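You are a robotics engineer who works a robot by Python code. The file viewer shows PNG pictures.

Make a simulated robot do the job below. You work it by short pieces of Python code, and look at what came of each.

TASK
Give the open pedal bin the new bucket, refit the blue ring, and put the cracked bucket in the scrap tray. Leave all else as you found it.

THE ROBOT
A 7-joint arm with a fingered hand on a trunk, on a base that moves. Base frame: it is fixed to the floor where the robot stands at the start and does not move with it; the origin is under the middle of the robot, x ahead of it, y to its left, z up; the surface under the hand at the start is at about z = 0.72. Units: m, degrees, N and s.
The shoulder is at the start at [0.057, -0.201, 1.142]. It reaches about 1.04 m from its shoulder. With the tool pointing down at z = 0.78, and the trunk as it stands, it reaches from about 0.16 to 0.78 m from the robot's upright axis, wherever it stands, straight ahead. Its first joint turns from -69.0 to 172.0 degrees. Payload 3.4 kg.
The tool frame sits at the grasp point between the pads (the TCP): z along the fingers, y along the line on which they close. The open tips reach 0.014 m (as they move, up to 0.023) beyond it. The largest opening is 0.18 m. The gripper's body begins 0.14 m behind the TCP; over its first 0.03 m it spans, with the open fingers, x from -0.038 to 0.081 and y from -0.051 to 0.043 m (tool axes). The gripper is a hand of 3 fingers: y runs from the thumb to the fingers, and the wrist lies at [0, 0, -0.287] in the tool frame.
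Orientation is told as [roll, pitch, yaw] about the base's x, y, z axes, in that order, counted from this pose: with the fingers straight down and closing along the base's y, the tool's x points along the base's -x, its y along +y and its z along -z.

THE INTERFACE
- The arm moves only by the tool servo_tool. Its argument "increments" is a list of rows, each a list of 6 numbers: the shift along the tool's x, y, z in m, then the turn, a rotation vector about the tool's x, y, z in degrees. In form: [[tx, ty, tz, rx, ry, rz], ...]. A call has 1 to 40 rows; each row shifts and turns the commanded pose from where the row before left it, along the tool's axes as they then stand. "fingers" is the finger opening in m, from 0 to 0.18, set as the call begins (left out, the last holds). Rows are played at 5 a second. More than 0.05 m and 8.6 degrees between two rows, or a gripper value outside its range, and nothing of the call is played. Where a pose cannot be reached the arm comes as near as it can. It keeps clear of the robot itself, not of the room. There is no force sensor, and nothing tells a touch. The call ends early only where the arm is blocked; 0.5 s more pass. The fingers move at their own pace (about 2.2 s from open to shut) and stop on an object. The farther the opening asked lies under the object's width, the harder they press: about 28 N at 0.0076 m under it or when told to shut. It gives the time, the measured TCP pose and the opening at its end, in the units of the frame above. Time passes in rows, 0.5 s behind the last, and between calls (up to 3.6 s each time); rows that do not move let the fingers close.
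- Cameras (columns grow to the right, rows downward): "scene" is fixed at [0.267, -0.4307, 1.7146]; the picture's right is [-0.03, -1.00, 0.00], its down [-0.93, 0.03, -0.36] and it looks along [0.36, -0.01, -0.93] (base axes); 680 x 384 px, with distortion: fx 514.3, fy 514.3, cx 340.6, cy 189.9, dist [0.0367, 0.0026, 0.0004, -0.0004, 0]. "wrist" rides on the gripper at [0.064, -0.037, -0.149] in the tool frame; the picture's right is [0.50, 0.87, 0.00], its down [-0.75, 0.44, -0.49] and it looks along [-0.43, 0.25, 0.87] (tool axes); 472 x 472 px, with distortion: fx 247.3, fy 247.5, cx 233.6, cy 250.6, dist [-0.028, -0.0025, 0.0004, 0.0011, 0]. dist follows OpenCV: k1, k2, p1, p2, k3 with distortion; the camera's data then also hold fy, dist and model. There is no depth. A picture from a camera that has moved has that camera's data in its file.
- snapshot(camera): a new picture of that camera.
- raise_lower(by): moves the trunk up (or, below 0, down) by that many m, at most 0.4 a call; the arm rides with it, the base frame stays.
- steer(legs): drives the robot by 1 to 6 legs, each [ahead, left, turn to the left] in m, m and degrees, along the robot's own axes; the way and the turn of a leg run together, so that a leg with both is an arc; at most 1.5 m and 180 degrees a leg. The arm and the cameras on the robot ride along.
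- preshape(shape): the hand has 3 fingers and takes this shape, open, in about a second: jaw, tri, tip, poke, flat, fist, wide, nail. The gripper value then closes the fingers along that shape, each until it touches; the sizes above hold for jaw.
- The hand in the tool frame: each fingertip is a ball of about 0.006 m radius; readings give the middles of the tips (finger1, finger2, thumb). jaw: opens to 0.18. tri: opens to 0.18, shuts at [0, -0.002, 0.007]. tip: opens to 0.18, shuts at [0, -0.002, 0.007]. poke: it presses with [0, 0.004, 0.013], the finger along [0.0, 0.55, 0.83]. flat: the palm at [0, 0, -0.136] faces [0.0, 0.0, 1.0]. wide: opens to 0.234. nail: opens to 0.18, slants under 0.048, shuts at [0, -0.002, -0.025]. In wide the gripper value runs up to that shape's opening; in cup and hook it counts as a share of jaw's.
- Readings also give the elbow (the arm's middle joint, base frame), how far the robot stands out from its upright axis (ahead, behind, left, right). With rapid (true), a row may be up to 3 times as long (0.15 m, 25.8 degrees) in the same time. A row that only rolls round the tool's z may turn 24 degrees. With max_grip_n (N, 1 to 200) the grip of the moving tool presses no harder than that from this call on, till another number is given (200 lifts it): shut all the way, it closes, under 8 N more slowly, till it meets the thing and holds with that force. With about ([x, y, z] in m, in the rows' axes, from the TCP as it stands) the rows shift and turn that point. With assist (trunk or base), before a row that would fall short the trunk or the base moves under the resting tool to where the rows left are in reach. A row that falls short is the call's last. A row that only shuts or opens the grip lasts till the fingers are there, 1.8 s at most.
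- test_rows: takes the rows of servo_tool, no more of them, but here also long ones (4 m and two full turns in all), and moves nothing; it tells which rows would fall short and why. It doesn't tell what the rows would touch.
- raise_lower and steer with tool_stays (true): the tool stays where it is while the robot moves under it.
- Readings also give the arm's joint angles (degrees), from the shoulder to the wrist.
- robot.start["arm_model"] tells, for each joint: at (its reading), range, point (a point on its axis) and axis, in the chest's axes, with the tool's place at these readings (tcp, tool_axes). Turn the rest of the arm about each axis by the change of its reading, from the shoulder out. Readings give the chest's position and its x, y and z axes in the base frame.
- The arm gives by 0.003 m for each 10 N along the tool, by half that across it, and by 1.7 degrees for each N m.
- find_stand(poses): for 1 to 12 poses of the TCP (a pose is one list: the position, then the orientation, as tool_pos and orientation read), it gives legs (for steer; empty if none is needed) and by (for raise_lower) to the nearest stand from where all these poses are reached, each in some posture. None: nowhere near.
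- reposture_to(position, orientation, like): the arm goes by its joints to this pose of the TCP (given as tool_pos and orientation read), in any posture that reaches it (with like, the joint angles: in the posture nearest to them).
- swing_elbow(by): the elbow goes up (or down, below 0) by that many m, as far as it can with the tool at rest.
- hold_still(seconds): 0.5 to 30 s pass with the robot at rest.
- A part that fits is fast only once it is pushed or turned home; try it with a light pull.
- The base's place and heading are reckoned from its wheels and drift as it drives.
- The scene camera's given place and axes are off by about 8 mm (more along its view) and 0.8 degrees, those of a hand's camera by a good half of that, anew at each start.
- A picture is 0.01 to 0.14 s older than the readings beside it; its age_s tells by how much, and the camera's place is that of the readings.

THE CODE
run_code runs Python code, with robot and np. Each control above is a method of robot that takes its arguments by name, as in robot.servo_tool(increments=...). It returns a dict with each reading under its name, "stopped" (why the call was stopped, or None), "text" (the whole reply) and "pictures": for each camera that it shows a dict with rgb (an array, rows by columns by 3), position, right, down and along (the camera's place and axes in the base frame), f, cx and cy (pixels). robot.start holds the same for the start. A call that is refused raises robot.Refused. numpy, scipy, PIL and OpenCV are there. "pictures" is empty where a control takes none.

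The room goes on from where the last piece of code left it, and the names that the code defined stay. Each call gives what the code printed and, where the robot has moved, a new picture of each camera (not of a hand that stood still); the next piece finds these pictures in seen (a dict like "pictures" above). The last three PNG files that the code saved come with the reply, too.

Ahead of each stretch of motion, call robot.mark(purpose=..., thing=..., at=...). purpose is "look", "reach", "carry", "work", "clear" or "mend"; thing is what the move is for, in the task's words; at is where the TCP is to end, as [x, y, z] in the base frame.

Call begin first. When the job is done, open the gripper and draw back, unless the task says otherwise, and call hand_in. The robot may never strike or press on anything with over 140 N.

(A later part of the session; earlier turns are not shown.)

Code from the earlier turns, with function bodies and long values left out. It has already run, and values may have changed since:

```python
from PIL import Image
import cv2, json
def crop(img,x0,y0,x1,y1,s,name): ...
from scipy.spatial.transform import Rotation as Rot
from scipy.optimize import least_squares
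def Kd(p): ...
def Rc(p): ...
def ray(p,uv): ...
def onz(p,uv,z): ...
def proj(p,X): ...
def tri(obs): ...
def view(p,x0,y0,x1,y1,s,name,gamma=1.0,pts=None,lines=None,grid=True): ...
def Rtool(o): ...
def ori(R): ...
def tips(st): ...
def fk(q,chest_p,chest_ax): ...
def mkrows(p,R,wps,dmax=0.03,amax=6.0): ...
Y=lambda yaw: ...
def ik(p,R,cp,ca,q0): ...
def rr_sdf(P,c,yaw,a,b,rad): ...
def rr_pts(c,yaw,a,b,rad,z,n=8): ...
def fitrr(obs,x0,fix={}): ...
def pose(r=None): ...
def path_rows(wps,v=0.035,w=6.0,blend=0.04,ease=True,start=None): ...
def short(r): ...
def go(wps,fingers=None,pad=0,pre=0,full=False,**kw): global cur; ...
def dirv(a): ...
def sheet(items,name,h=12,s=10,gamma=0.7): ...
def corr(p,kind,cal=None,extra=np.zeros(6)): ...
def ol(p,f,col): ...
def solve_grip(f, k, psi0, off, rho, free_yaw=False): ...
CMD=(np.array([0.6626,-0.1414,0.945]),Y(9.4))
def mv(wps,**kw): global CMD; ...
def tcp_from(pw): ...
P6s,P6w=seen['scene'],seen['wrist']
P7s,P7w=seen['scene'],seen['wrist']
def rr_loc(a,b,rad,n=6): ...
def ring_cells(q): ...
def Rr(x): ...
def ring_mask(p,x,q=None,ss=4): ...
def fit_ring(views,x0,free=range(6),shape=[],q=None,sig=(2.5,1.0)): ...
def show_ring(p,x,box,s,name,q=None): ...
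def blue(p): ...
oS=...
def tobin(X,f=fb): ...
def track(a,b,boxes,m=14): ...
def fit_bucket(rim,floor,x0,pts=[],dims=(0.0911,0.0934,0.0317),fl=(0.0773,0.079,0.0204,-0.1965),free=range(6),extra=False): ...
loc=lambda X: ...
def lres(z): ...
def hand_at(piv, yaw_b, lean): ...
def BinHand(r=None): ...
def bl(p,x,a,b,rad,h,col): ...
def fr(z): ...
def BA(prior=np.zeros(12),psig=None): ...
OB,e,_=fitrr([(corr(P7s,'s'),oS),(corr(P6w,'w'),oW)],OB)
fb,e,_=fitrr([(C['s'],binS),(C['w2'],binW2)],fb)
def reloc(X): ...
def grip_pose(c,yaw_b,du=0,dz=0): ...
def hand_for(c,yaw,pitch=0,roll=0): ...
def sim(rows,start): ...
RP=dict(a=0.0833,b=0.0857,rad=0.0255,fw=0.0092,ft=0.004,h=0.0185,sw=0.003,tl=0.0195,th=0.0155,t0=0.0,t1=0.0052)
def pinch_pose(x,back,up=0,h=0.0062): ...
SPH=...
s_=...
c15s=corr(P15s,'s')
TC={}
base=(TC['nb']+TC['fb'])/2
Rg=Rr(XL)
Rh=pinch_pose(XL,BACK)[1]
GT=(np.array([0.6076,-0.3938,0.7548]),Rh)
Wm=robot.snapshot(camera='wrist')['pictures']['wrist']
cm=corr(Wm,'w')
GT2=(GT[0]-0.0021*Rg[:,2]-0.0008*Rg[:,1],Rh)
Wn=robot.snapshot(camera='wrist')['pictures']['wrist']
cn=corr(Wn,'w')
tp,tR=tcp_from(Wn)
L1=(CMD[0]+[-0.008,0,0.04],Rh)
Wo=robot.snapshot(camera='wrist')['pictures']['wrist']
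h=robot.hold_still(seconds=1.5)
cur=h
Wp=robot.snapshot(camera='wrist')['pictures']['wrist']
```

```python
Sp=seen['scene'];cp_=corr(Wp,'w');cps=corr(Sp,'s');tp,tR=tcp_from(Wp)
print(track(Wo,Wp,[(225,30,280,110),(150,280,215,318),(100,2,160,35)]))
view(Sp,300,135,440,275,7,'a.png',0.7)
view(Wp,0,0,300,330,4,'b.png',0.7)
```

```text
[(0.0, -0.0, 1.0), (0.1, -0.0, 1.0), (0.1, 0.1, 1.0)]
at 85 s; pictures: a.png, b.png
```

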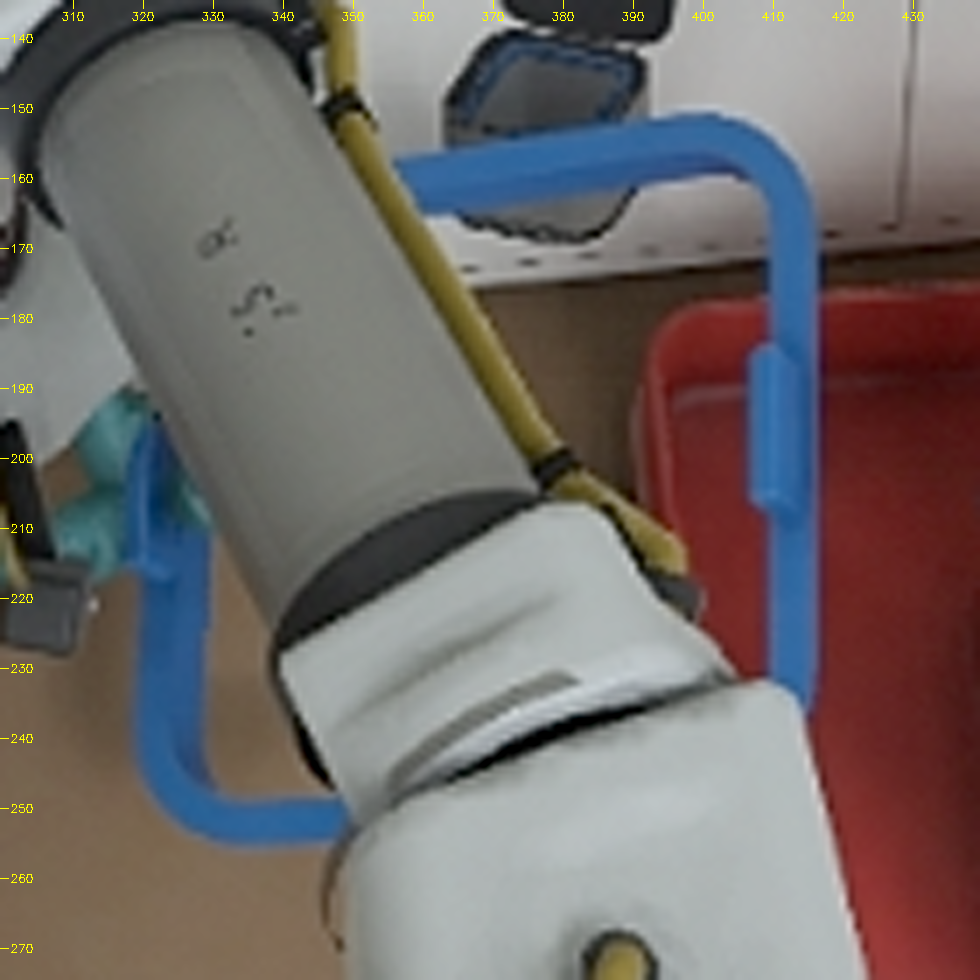

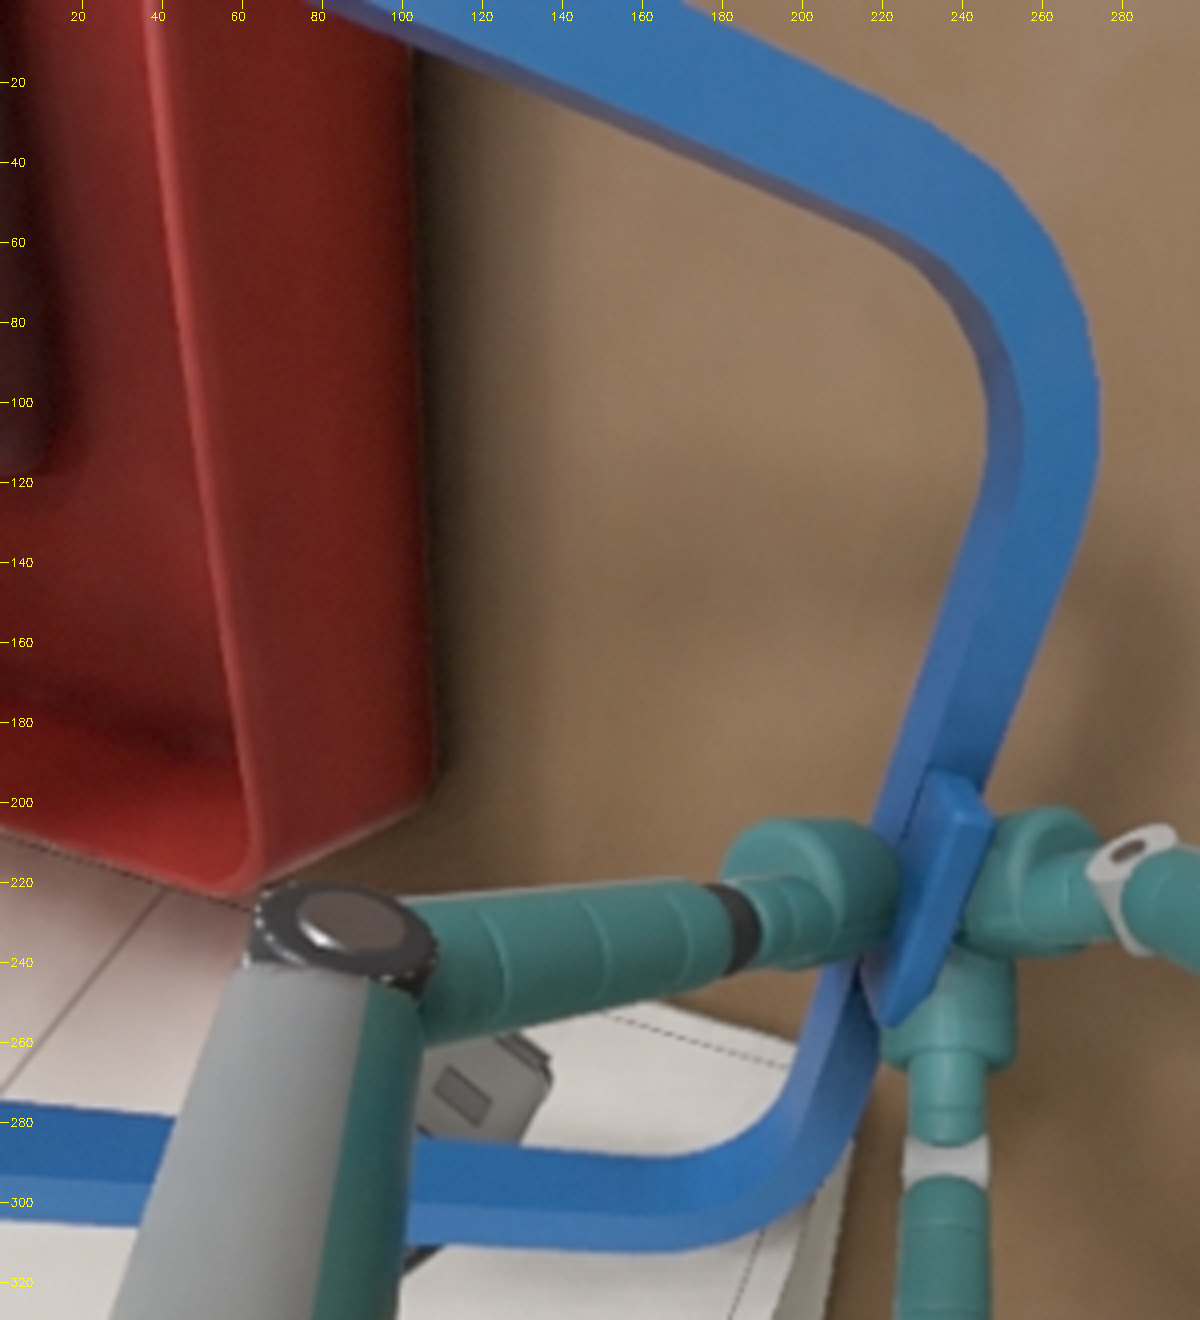

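```python
def curves(q):
    return dict(O=(q['a']+q['fw'],q['b']+q['fw'],q['rad']+q['fw'],0),I=(q['a'],q['b'],q['rad'],0),S=(q['a'],q['b'],q['rad'],-q['h']))
def cdist(p,M,L):
    ok=((M-p['position'])@p['along'])>0.02
    U=proj(p,M);A=U[:-1];B=U[1:];good=ok[:-1]&ok[1:]&(np.abs(A-236).max(1)<600)&(np.abs(B-236).max(1)<600);A=A[good];B=B[good];D=B-A;out=[]
    for uv in L:
        t=np.clip(((uv-A)*D).sum(1)/(D*D).sum(1),0,1);E=A+D*t[:,None]-uv;n=np.linalg.norm(E,axis=1);k=n.argmin()
        out.append(n[k]*np.sign(D[k,0]*E[k,1]-D[k,1]*E[k,0]))
    return out
def fit_ring2(obs,x0,shape=[],q=None,free=range(6)):
    q=dict(q or RP);free=list(free);n=len(free)
    def unp(z):
        x=np.array(x0,float);x[free]=z[:n];qq=dict(q);qq.update(dict(zip(shape,z[n:])));return x,qq
    def res(z):
        x,qq=unp(z);cv=curves(qq);R=Rr(x);out=[]
        for p,d in obs:
            for k,L in d.items(): out+=cdist(p,rr_pts([0,0],0,*cv[k],n=10)@R.T+x[:3],np.array(L,float))
        return np.array(out)
    s=least_squares(res,list(np.array(x0,float)[free])+[q[k] for k in shape],loss='soft_l1',x_scale=list(np.array([.001,.001,.001,.5,.5,.5])[free])+[.001]*len(shape))
    x,qq=unp(s.x);return x,qq,round(float(np.sqrt(np.mean(s.fun**2))),2)
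EW=dict(O=[(172,1),(200,15),(232,30),(250,44),(263,62),(271,82),(274,103),(272,125),(263,150),(248,193),(198,303),(185,309.5),(168,312.3),(130,311.5),(105,310),(30,305.5),(3,304)],
I=[(88,1),(140,22),(180,39),(220,56),(238,68),(250,86),(255,105),(253,124),(245,150),(233,190),(208,263),(203,281),(196,293),(185,299.5),(168,303),(105,300.5),(35,295.5),(3,293.5)],
S=[(78,1),(140,27),(180,44),(218,60),(233,72),(243,88),(246.5,105),(244,125),(233,160),(219,200),(204,246),(196,272),(190,282),(180,287.5),(168,288.8),(130,286),(105,284),(40,278.5),(3,275)])
ES=dict(O=[(357,157.3),(380,153.5),(397,151),(405,152),(411,156.5),(319.3,220),(319,240),(321,248),(327,253.5)],S=[(363,164.7),(385,160.5),(400,157.5),(329.5,215),(329,235)],I=[(409.8,170),(409.7,220),(335,249),(347,248.3)])
# the ring's shape, from the picture where it hung clear of everything
E6=dict(O=[(55,100),(56,130),(64,262),(66,295),(76,317),(98,328),(150,337),(210,347),(262,356),(282,354),(300,343),(312,324),(368,240),(385,208),(378,130),(360,121),(300,101),(200,69),(135,47),(112,43),(90,48),(68,65)],
I=[(77,112),(77.5,135),(79,260),(81,290),(90,308),(110,319),(200,335),(262,346),(280,344),(296,331),(314,298),(350,236),(372,198),(345,142),(280,122),(200,97),(140,78),(118,72),(98,77),(83,92)],
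S=[(93.5,115),(92.5,135),(92.5,220),(93,275),(98,294),(118,305),(200,320),(262,331),(280,328),(293,315),(318,270),(358,192)])
c6=corr(P6w,'w')
x6,Q,e=fit_ring2([(c6,E6)],[0.675,-0.145,1.016,-1,-1,24],shape=['a','b','rad','fw','h'],free=[0,1,3,4,5]);print(x6,{k:round(v,4) for k,v in Q.items()},e)
x0=np.r_[0.59,-0.48,0.812,-20,-5,-3]
for ob in ([(cp_,EW)],[(cp_,EW),(cps,ES)]):
    XH,Q2,e=fit_ring2(ob,x0,q=Q);print(XH,e)
XH2,Q2,e=fit_ring2([(cp_,EW),(cps,ES)],XH,q=Q,shape=['a','b','fw','h']);print(XH2,{k:round(v,4) for k,v in Q2.items()},e)
print('tips in ring',(tp+np.array(cur['fingertips'])@tR.T-XH[:3])@Rr(XH))
rl=lambda p,x,q:[(proj(p,rr_pts([0,0],0,*c)@Rr(x).T+x[:3]),col) for c,col in zip(curves(q).values(),[(255,255,0),(255,0,0),(0,255,0)])]
view(cp_,0,0,300,330,4,'b.png',0.7,lines=rl(cp_,XH,Q));view(cps,300,135,440,275,7,'a.png',0.7,lines=rl(cps,XH,Q))
```

```text
[ 0.6747 -0.1438  1.016  -1.4692  0.1503 23.4864] {'a': np.float64(0.0808), 'b': np.float64(0.0828), 'rad': np.float64(0.023), 'fw': np.float64(0.0112), 'ft': 0.004, 'h': np.float64(0.0165), 'sw': 0.003, 'tl': 0.0195, 'th': 0.0155, 't0': 0.0, 't1': 0.0052} 1.0
Traceback (most recent call last):
  File "code65", line 34, in <module>
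    XH,Q2,e=fit_ring2(ob,x0,q=Q);print(XH,e)
            ~~~~~~~~~^^^^^^^^^^^
  File "code65", line 20, in fit_ring2
    s=least_squares(res,list(np.array(x0,float)[free])+[q[k] for k in shape],loss='soft_l1',x_scale=list(np.array([.001,.001,.001,.5,.5,.5])[free])+[.001]*len(shape))
  File "code65", line 18, in res
    for k,L in d.items(): out+=cdist(p,rr_pts([0,0],0,*cv[k],n=10)@R.T+x[:3],np.array(L,float))
                               ~~~~~^^^^^^^^^^^^^^^^^^^^^^^^^^^^^^^^^^^^^^^^^^^^^^^^^^^^^^^^^^^
  File "code65", line 8, in cdist
    t=np.clip(((uv-A)*D).sum(1)/(D*D).sum(1),0,1);E=A+D*t[:,None]-uv;n=np.linalg.norm(E,axis=1);k=n.argmin()
                                                                                                  ~~~~~~~~^^
ValueError: attempt to get argmin of an empty sequence
at 85 s; pictures: none, as the robot has not moved
```

```python
def fit_ring2(obs,x0,shape=[],q=None,free=range(6)):
    q=dict(q or RP);free=list(free);n=len(free);sc=np.array([.001,.001,.001,.5,.5,.5])
    def unp(z):
        x=np.array(x0,float);x[free]+=z[:n]*sc[free];qq=dict(q)
        for k,v in zip(shape,z[n:]): qq[k]=q[k]+v*.001
        return x,qq
    def res(z):
        x,qq=unp(z);cv=curves(qq);R=Rr(x);out=[]
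        for p,d in obs:
            for k,L in d.items(): out+=cdist(p,rr_pts([0,0],0,*cv[k],n=10)@R.T+x[:3],np.array(L,float))
        return np.array(out)
    s=least_squares(res,np.zeros(n+len(shape)),loss='soft_l1',diff_step=None)
    x,qq=unp(s.x);return x,qq,round(float(np.sqrt(np.mean(s.fun**2))),2)
Q=dict(RP);Q.update(a=0.0833,b=0.0855,rad=0.0238,fw=0.0114,h=0.017)
x0=np.r_[0.59,-0.48,0.812,-20,-5,-3]
for ob in ([(cp_,EW)],[(cp_,EW),(cps,ES)]):
    XH,Q2,e=fit_ring2(ob,x0,q=Q);print(XH,e)
XH2,Q2,e=fit_ring2([(cp_,EW),(cps,ES)],XH,q=Q,shape=['a','b','fw','h','rad']);print(XH2,{k:round(float(v),4) for k,v in Q2.items()},e)
print('tips in ring',(tp+np.array(cur['fingertips'])@tR.T-XH[:3])@Rr(XH))
rl=lambda p,x,q:[(proj(p,rr_pts([0,0],0,*c)@Rr(x).T+x[:3]),col) for c,col in zip(curves(q).values(),[(255,255,0),(255,0,0),(0,255,0)])]
view(cp_,0,0,300,330,4,'b.png',0.7,lines=rl(cp_,XH2,Q2));view(cps,300,135,440,275,7,'a.png',0.7,lines=rl(cps,XH2,Q2))
```

```text
[  0.5832  -0.4809   0.8228 -27.226   -3.0518  -4.6109] 0.82
[  0.5834  -0.4808   0.8231 -27.2945  -2.8299  -4.6863] 0.88
[  0.5839  -0.4796   0.824  -26.5976  -1.8917  -4.8603] {'a': 0.0834, 'b': 0.0844, 'rad': 0.0262, 'fw': 0.0109, 'ft': 0.004, 'h': 0.0173, 'sw': 0.003, 'tl': 0.0195, 'th': 0.0155, 't0': 0.0, 't1': 0.0052} 0.66
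tips in ring [[0.0011 0.0965 0.0088]
 [0.0078 0.0978 0.0087]
 [0.0054 0.082  0.0075]]
at 85 s; pictures: b.png, a.png
```

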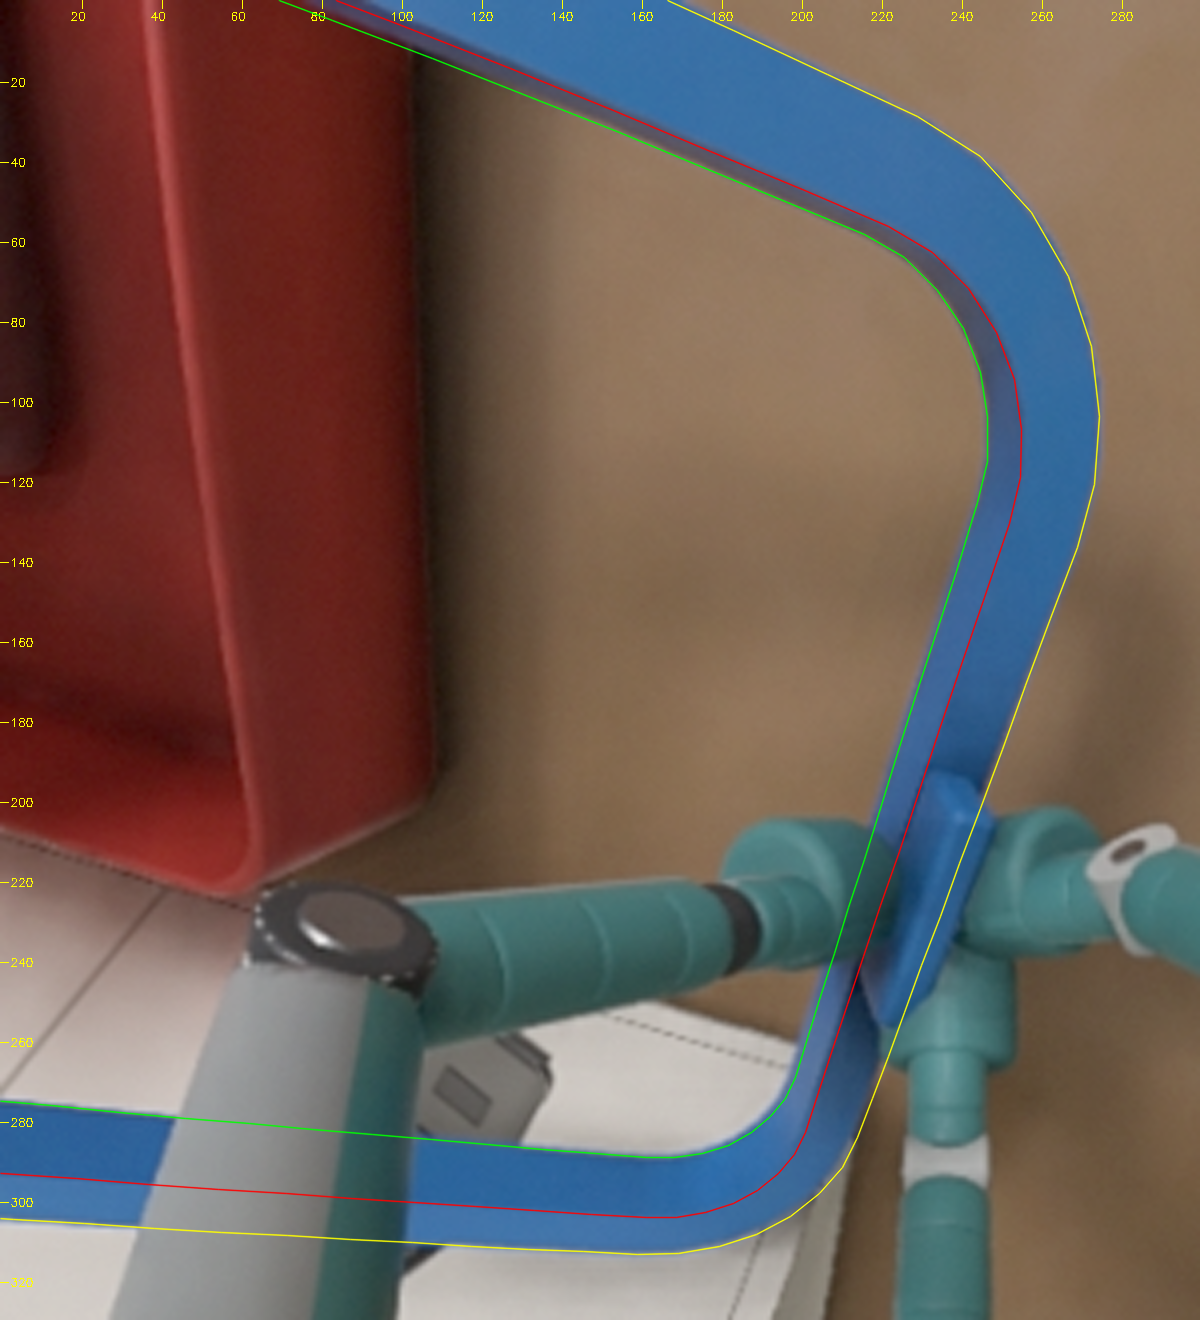

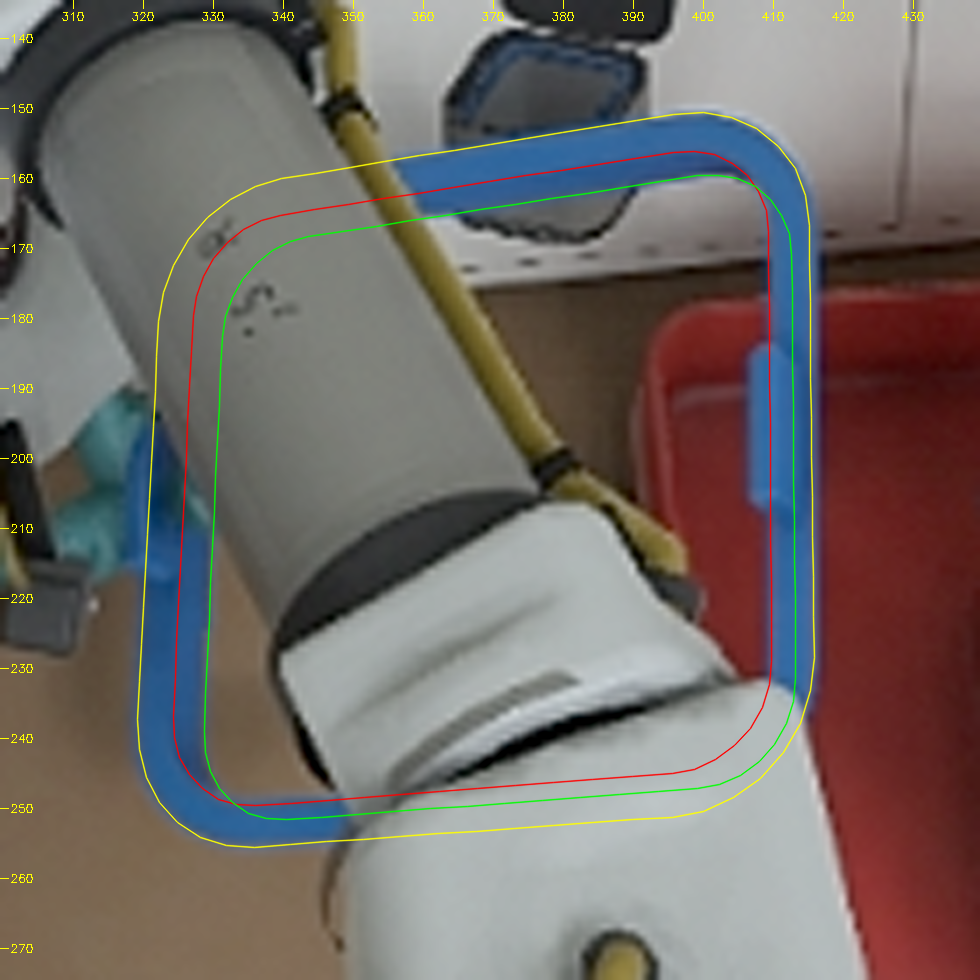

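```python
XHm=(XH+XH2)/2
rp=tR.T@(XHm[:3]-tp);rR=tR.T@Rr(XHm)
def ring_hand(c,yaw,roll=0,pitch=0):
    R=Rr([0,0,0,roll,pitch,yaw])@rR.T;return np.array(c)-R@rp,R
nS=[(96,127),(98.3,119),(105,112.7),(120,106.5),(140,98.7),(165,88.2),(180,82),(189,81),(197,84),(202,89.5),(210,106),(221,128),(228.3,145),(97.3,133),(104,153),(112,175),(120,194),(125,199)]
NBin,e,_=fitrr([(c15s,nS)],OB,fix=dict(z=OB[6],a=OB[3],b=OB[4],rad=OB[5]));OBs,e2,_=fitrr([(corr(P7s,'s'),oS)],OB,fix=dict(z=OB[6],a=OB[3],b=OB[4],rad=OB[5]))
print(NBin,e,OBs,e2,OB)
RC=np.r_[OB[:2]+NBin[:2]-OBs[:2],0.951];RY=OB[2]+NBin[2]-OBs[2]+0.15;print(RC,RY)
U_,V_=dirv(RY),dirv(RY+90)
wps=[ring_hand([0.575,-0.468,0.93],0,-14,-1),ring_hand([0.58,-0.44,1.03],6,-3),ring_hand(RC-0.03*U_-0.1*V_+[0,0,0.085],21),ring_hand(RC-0.004*U_+[0,0,0.075],RY),ring_hand(RC+[0,0,0.042],RY)]
rows=path_rows(wps,start=CMD,v=0.028,w=5,blend=0.04);print(len(rows))
t=robot.test_rows(increments=rows+path_rows([ring_hand(RC,RY)],start=wps[-1]));print(t['text'])
RPTS=np.vstack([rr_pts([0,0],0,0.0945,0.0965,0.036,0),rr_pts([0,0],0,0.087,0.089,0.028,-0.017)]);mins=[]
for p,R in sim(rows,CMD):
    Xw=RPTS@(R@rR).T+(p+R@rp);L=np.array([tobin(x,fb) for x in Xw])
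    d=rr_sdf(Xw,fb[:2],fb[2],0.104,0.124,0.055);dbin=np.min(np.hypot(np.maximum(d,0),np.maximum(Xw[:,2]-0.969,0)))
    hgt=np.clip((L[:,2]-0.975)/np.cos(np.radians(14)),0,0.215)
    dl=np.sqrt(np.maximum(0.1+hgt*np.sin(np.radians(14))-L[:,0],0)**2+np.maximum(np.abs(L[:,1])-0.125,0)**2+(L[:,2]-0.975-hgt*np.cos(np.radians(14)))**2).min()
    d=rr_sdf(Xw,[0.507,-0.719],1,0.093,0.116,0.01);dold=np.min(np.hypot(np.maximum(d,0),np.maximum(Xw[:,2]-0.935,0)))
    X_=np.array([p+R@c for c,_ in SPH]);d=rr_sdf(X_,fb[:2],fb[2],0.104,0.124,0.055);dh=np.min(np.hypot(np.maximum(d,0),np.maximum(X_[:,2]-0.97,0))-s_)
    mins.append((dbin,dl,dold,dh))
print(np.array(mins).round(3).T,ori(wps[-1][1]))
if 'every row' in t['text']:
    robot.mark(purpose="carry",thing="blue ring",at=ring_hand(RC,RY)[0].tolist())
    if np.array(mins)[:-2].min()>0.015: r=mv(wps,v=0.028,w=5,blend=0.04)
```

```text
[ 0.6709 -0.1415 23.9457  0.091   0.0935  0.0316  0.9452] 0.5227446521134254 [ 0.6729 -0.143  24.0457  0.091   0.0935  0.0316  0.9452] 0.5877236031330453 [ 0.6731 -0.1428 24.0247  0.091   0.0935  0.0316  0.9452]
[ 0.6711 -0.1413  0.951 ] 24.07476497097618
24
every row is in reach
fingertips at the last pose, as now bent (base frame): [[0.632, -0.054, 0.958], [0.638, -0.051, 0.958], [0.641, -0.065, 0.956]]
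[[0.119 0.116 0.111 0.106 0.101 0.095 0.087 0.079 0.075 0.072 0.06  0.047
  0.043 0.044 0.046 0.047 0.048 0.049 0.047 0.045 0.042 0.033 0.016 0.007]
 [0.3   0.289 0.274 0.26  0.248 0.238 0.228 0.22  0.219 0.214 0.2   0.177
  0.154 0.133 0.112 0.091 0.071 0.055 0.044 0.037 0.03  0.022 0.016 0.012]
 [0.034 0.035 0.036 0.037 0.039 0.045 0.055 0.068 0.084 0.1   0.118 0.136
  0.155 0.175 0.197 0.221 0.245 0.269 0.293 0.316 0.339 0.356 0.355 0.354]
 [0.049 0.057 0.068 0.069 0.069 0.076 0.073 0.075 0.078 0.078 0.072 0.063
  0.06  0.055 0.054 0.056 0.057 0.057 0.055 0.053 0.05  0.041 0.024 0.015]] [14.3668  1.1025 12.7268]
24 rows
{'t': 90.3, 'tool_pos': [0.6398, -0.0571, 1.0036], 'orientation': [14.4, 1.2, 12.8], 'width': 0.0115, 'joint angles': [83.7, 26.6, -81.0, 61.0, -84.8, 87.9, 111.0], 'stopped': None}
tips [[0.0067, 0.0039, 0.006], [0.0007, 0.0062, 0.006], [0.0001, -0.0093, 0.0038]] chest [0.0097, -0.0049, 1.301]
at 90 s; pictures: scene, wrist
```

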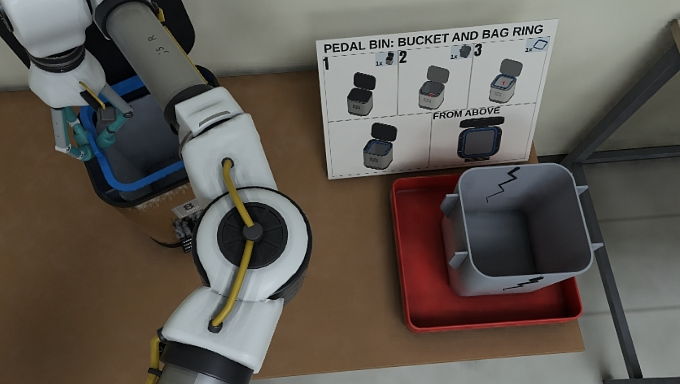

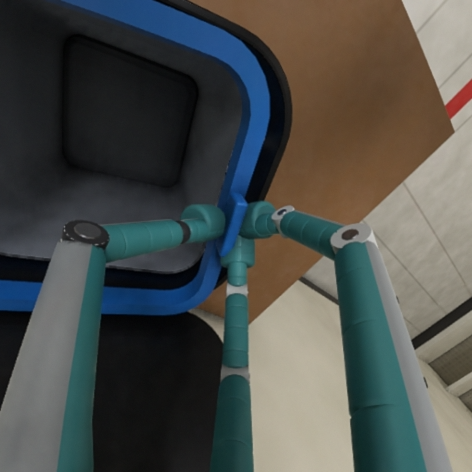

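```python
P16s,P16w=seen['scene'],seen['wrist'];c16w=corr(P16w,'w');c16s=corr(P16s,'s');tp,tR=tcp_from(P16w)
Xh=np.r_[tp+tR@rp,Rot.from_matrix(tR@rR).as_euler('xyz',degrees=True)];print(Xh,tp-CMD[0])
Qm={k:(Q[k]+Q2[k])/2 for k in Q}
NBr=np.r_[RC[:2],RY,OB[3:]]
view(c16w,0,0,320,330,4,'a.png',0.5,lines=rl(c16w,Xh,Qm)+[ol(c16w,NBr,(255,0,255)),ol(c16w,fb,(0,255,255))])
view(c16s,60,60,230,220,7,'b.png',0.55,lines=rl(c16s,Xh,Qm)+[ol(c16s,NBr,(255,0,255))])
```

```text
[ 0.6718 -0.1406  0.9931 -0.1417  0.2075 24.3491] [ 0.0003  0.0006 -0.0002]
at 90 s; pictures: a.png, b.png
```

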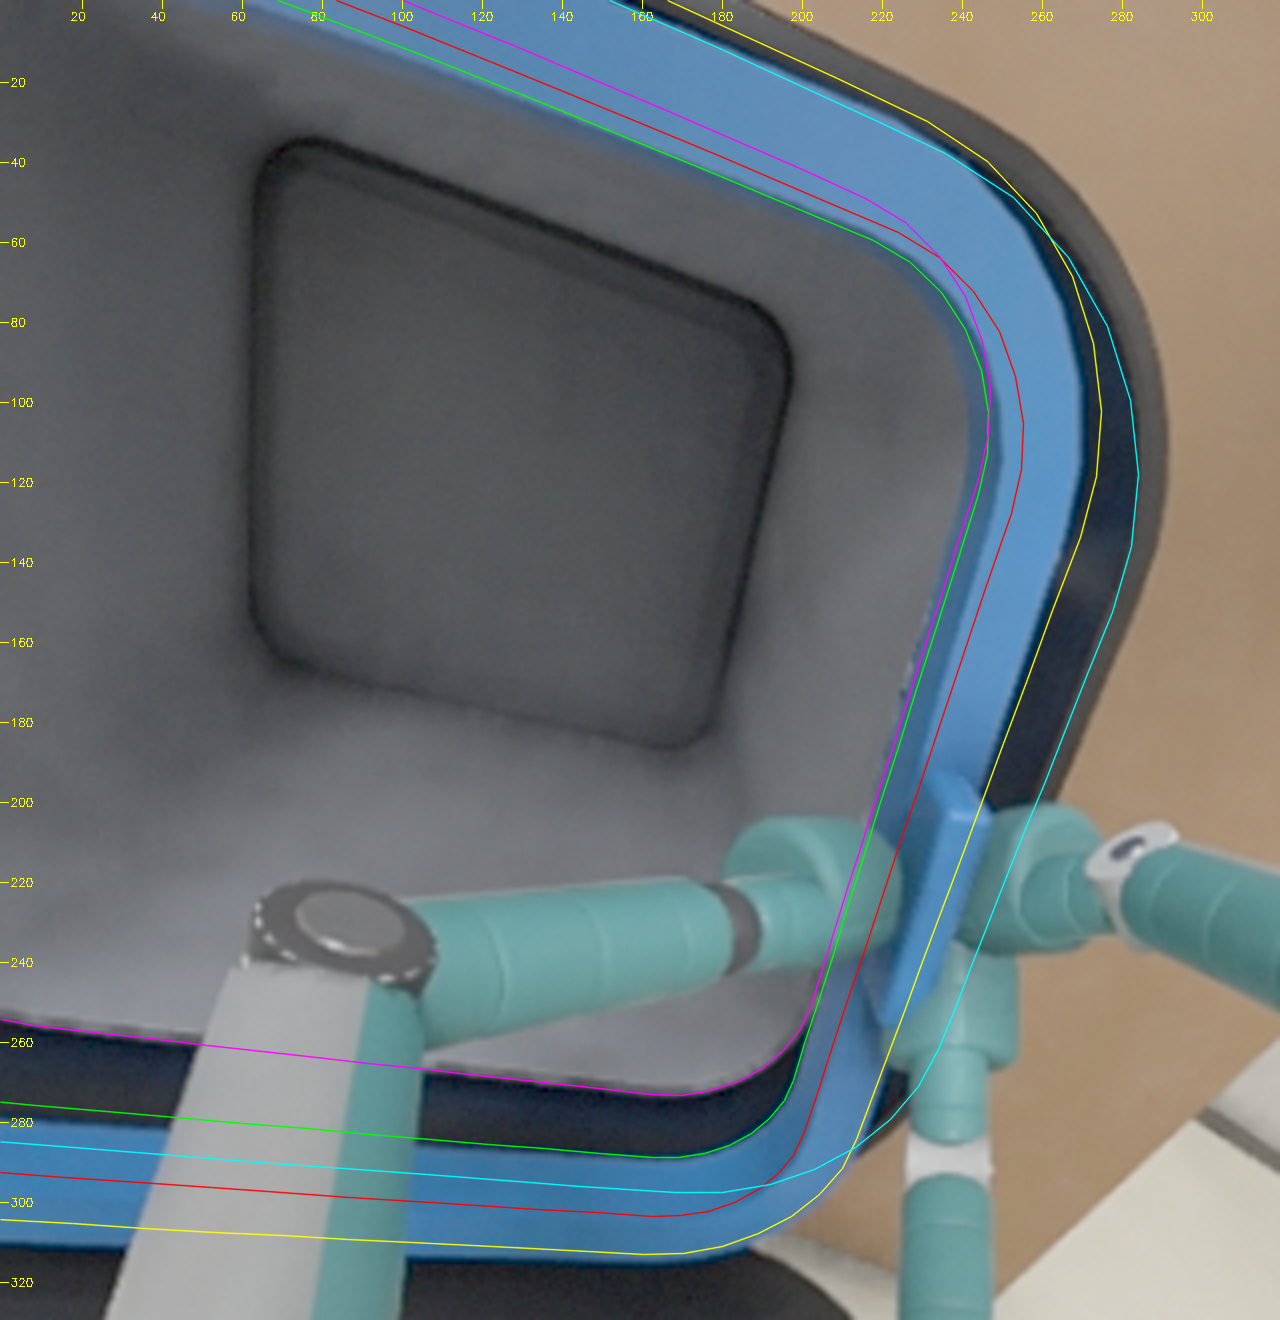

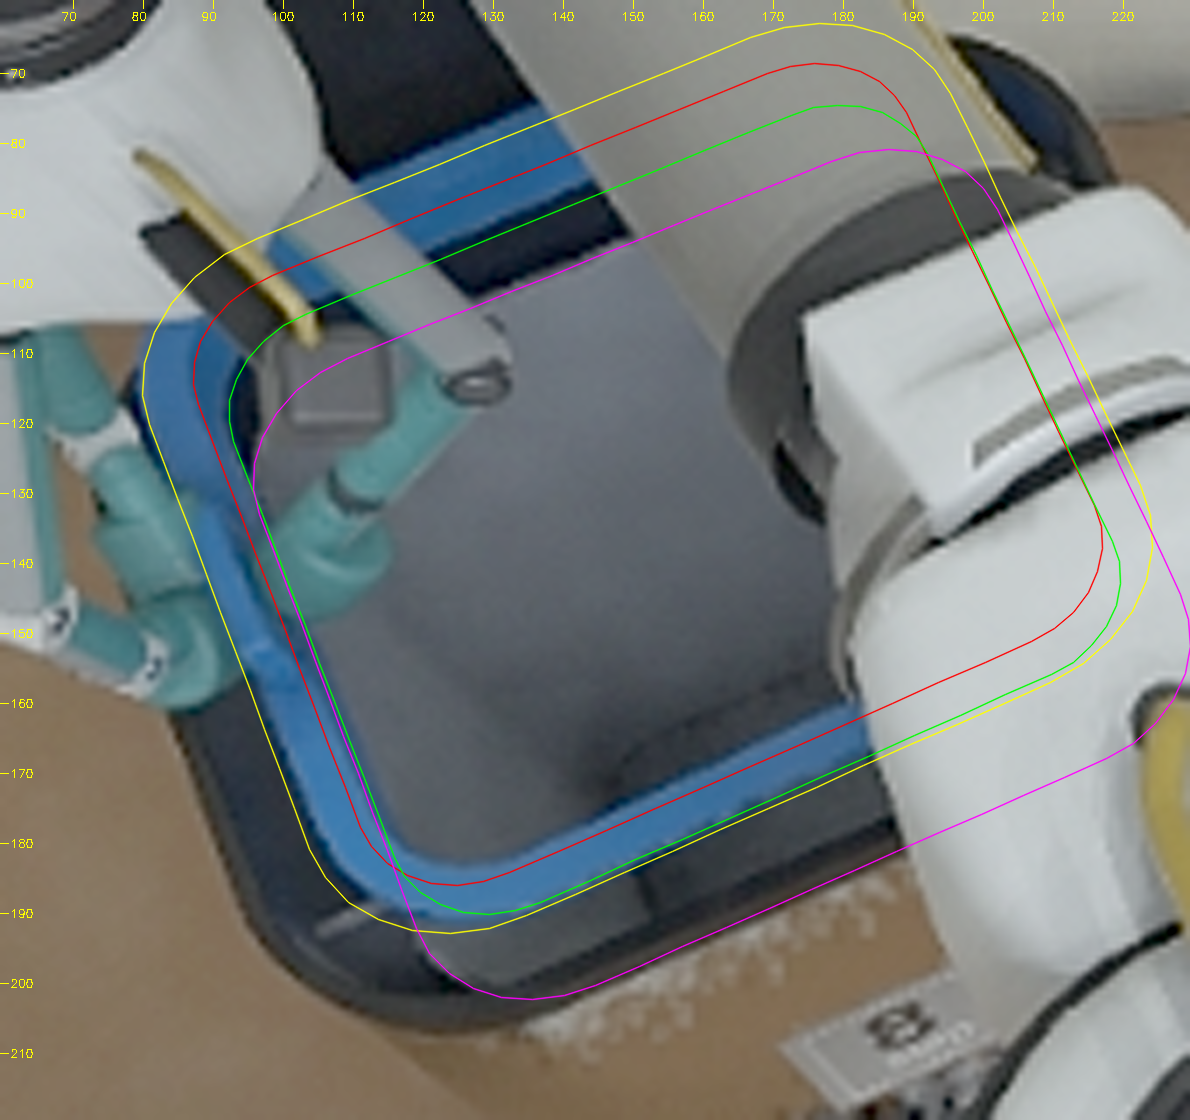

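```python
def snap_edges(p,x,q,keys,excl=None,span=7,step=3):
    # edge points near the model's silhouette, from the blue-minus-red image sharpened by brightness
    a=p['rgb'].astype(np.float32);f=cv2.GaussianBlur(a[...,2]-0.6*a[...,0]-0.1*a[...,1],(0,0),0.6)
    _,teal=blue(p);out={}
    from scipy.ndimage import map_coordinates
    m=ring_mask(p,x,q)
    for k in keys:
        M=rr_pts([0,0],0,*curves(q)[k],n=10)@Rr(x).T+x[:3];U=proj(p,M);L=[]
        for i in range(1,len(U)-1):
            u=U[i];d=U[i+1]-U[i-1];n=np.array([-d[1],d[0]])/np.linalg.norm(d)
            if not(4<u[0]<a.shape[1]-5 and 4<u[1]<a.shape[0]-5) or teal[int(u[1]),int(u[0])]: continue
            s=lambda img,t:map_coordinates(img,[u[1]+n[1]*t,u[0]+n[0]*t],order=1,mode='nearest')
            mi=s(m,np.array([-2.,2.]))
            if abs(mi[0]-mi[1])<0.8: continue
            if mi[0]<mi[1]: n=-n
            t=np.arange(-span,span+.01,.25);v=s(f,t);g=-np.gradient(v);j=g.argmax()
            if 1<j<len(t)-2 and v[:j].max()-v[j:].min()>22 and v[:j].max()>45: L.append(u+n*t[j])
        out[k]=L
    return out
X16=Xh.copy()
for it in range(3):
    Ew=snap_edges(c16w,X16,Qm,'OIS',span=8 if it==0 else 4);Es=snap_edges(c16s,X16,Qm,'OIS',span=4 if it==0 else 2.5)
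    Xa,_,ea=fit_ring2([(c16w,Ew)],X16,q=Qm)
    X16,_,e=fit_ring2([(c16w,Ew),(c16s,Es)],X16,q=Qm);print(Xa,ea,X16,e)
view(c16w,0,0,320,330,4,'a.png',0.5,lines=rl(c16w,X16,Qm),pts=sum(Ew.values(),[]))
view(c16s,60,60,230,220,7,'b.png',0.55,lines=rl(c16s,X16,Qm),pts=sum(Es.values(),[]))
print('tips in ring',(tp+np.array(cur['fingertips'])@tR.T-X16[:3])@Rr(X16))
# the bucket's rim in this same wrist picture
rim16=[(3,254),(25,257),(48,259.5),(110,266),(140,270),(170,272.5),(185,269.5),(196,261),(226,168),(222,182)]
print(fitrr([(c16w,rim16),(c15s,nS)],NBr,fix=dict(a=OB[3],b=OB[4],rad=OB[5]))[:2],fitrr([(c16w,rim16)],NBr,fix=dict(a=OB[3],b=OB[4],rad=OB[5],z=OB[6]))[:2])
```

```text
[ 0.6685 -0.1386  0.9898 -2.232  -4.4357 23.8084] 2.83 [ 0.674  -0.1411  0.9951  0.2314  1.0228 25.6965] 2.45
[ 0.6735 -0.1415  0.9949 -0.2326  0.2762 26.1126] 1.13 [ 0.6742 -0.1417  0.9958  0.0227  0.9114 26.2683] 1.02
[ 0.6735 -0.1415  0.9949 -0.2443  0.1909 26.1953] 0.8 [ 0.6743 -0.1419  0.9959  0.0757  0.9567 26.3334] 0.71
tips in ring [[0.0026 0.0984 0.0044]
 [0.009  0.0992 0.0049]
 [0.0059 0.0839 0.0032]]
(array([ 0.6723, -0.1407, 24.0043,  0.091 ,  0.0935,  0.0316,  0.9427]), np.float64(0.6489221436957899)) (array([ 0.6708, -0.1427, 24.0809,  0.091 ,  0.0935,  0.0316,  0.9452]), np.float64(0.675939759666069))
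at 90 s; pictures: a.png, b.png
```

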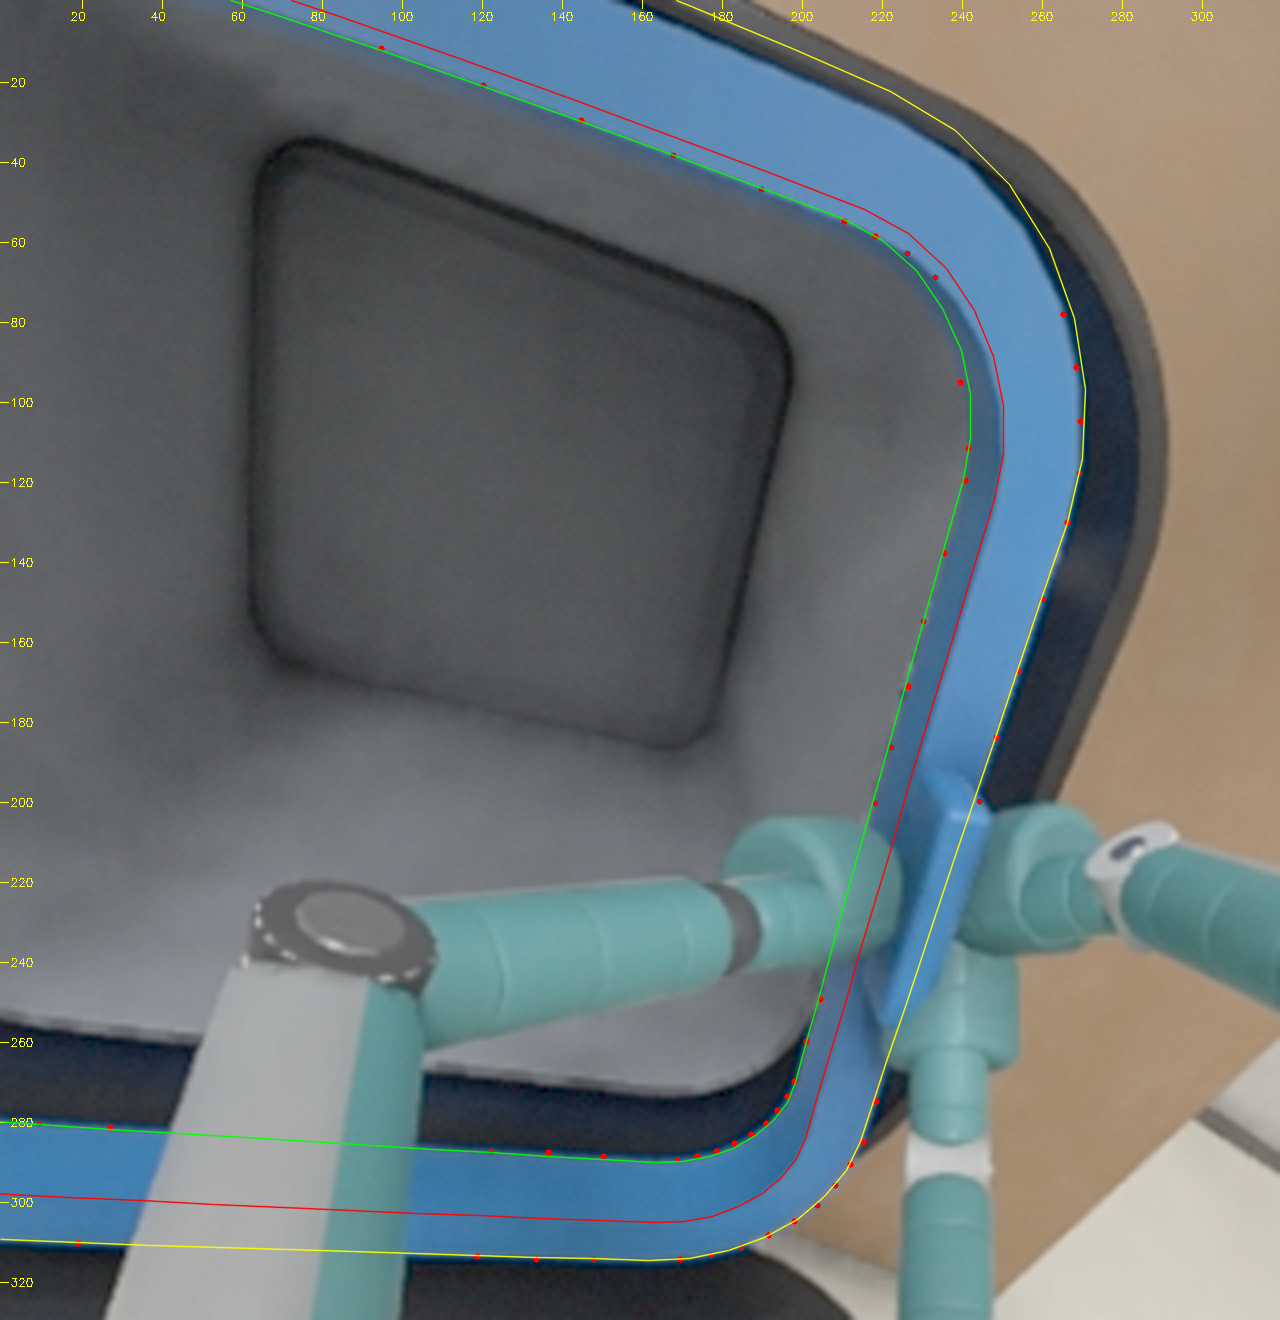

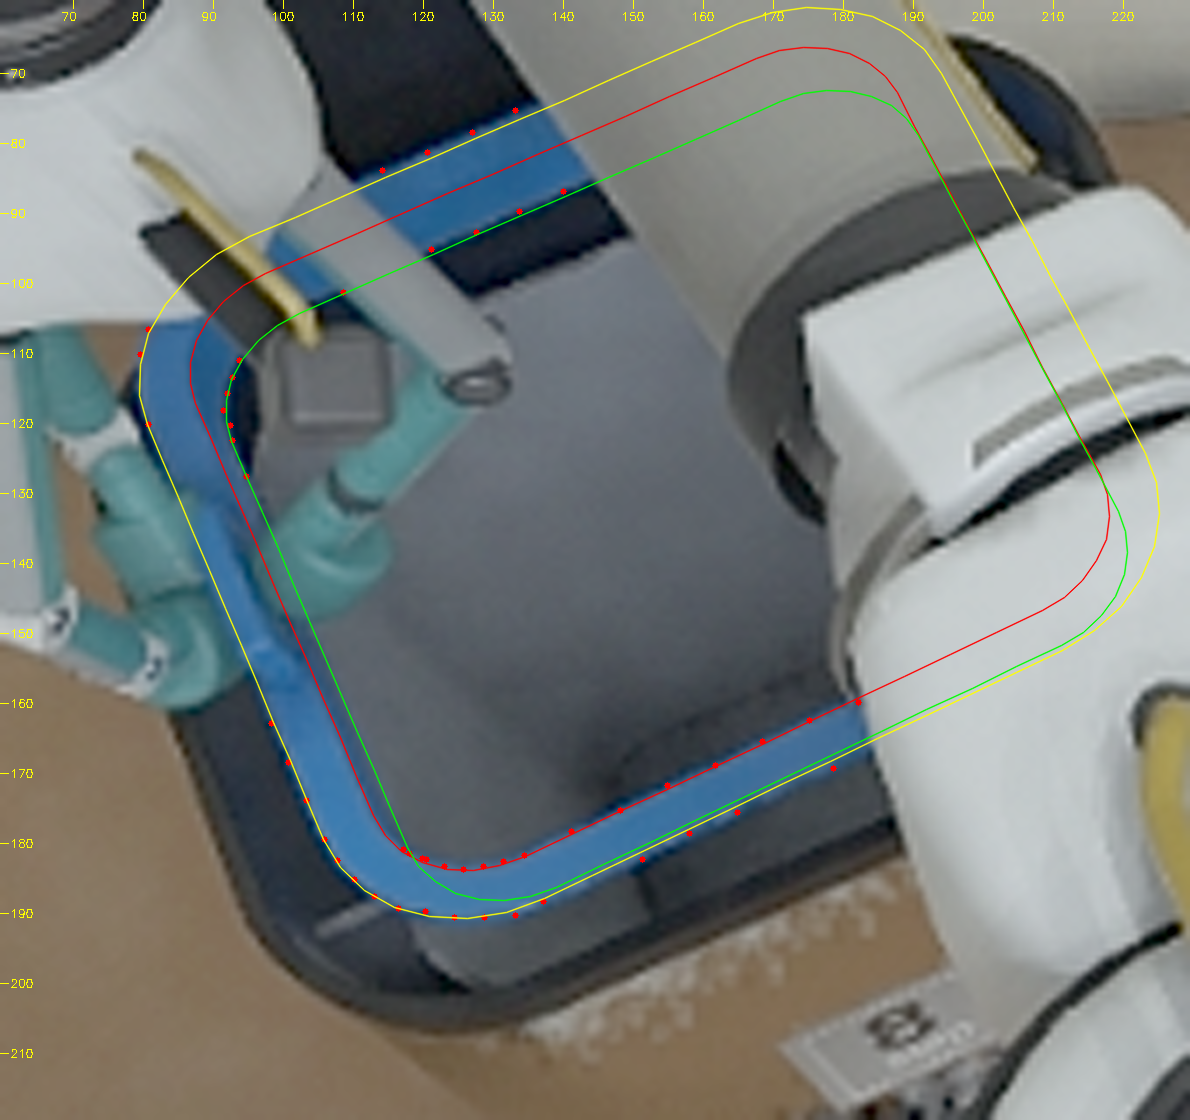

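```python
Ew=dict(O=[(153,1),(180,11.5),(210,24),(238,38),(254,53),(264,72),(269,92),(269.5,110),(266,131),(255,165),(247,190),(215,285),(208,296),(198,304),(185,311),(170,314),(120,313.3),(20,310.5)],
I=[(95,11.5),(120,21),(145,29.5),(168,38.5),(190,47),(210,55),(226,63),(240,78),(248,97),(249,112),(243,135),(230,180)],
S=[(241.5,111),(236,138),(230,155),(222,187),(205,249),(198,270),(190,280),(178,287),(168,289),(137,287.5),(28,281)])
Xa,_,ea=fit_ring2([(c16w,Ew)],X16,q=Qm);X16,_,e=fit_ring2([(c16w,Ew),(c16s,Es)],X16,q=Qm);print(Xa,ea,X16,e)
print('tips in ring',(tp+np.array(cur['fingertips'])@tR.T-X16[:3])@Rr(X16))
view(c16w,0,0,320,330,4,'a.png',0.5,lines=rl(c16w,X16,Qm))
```

```text
[ 0.6749 -0.1403  0.9933 -0.3045  0.4602 26.1472] 0.76 [ 0.6752 -0.1407  0.994  -0.0561  0.6761 26.1342] 0.67
tips in ring [[0.0009 0.0978 0.0065]
 [0.0073 0.0986 0.007 ]
 [0.0043 0.0833 0.0052]]
at 90 s; pictures: a.png
```

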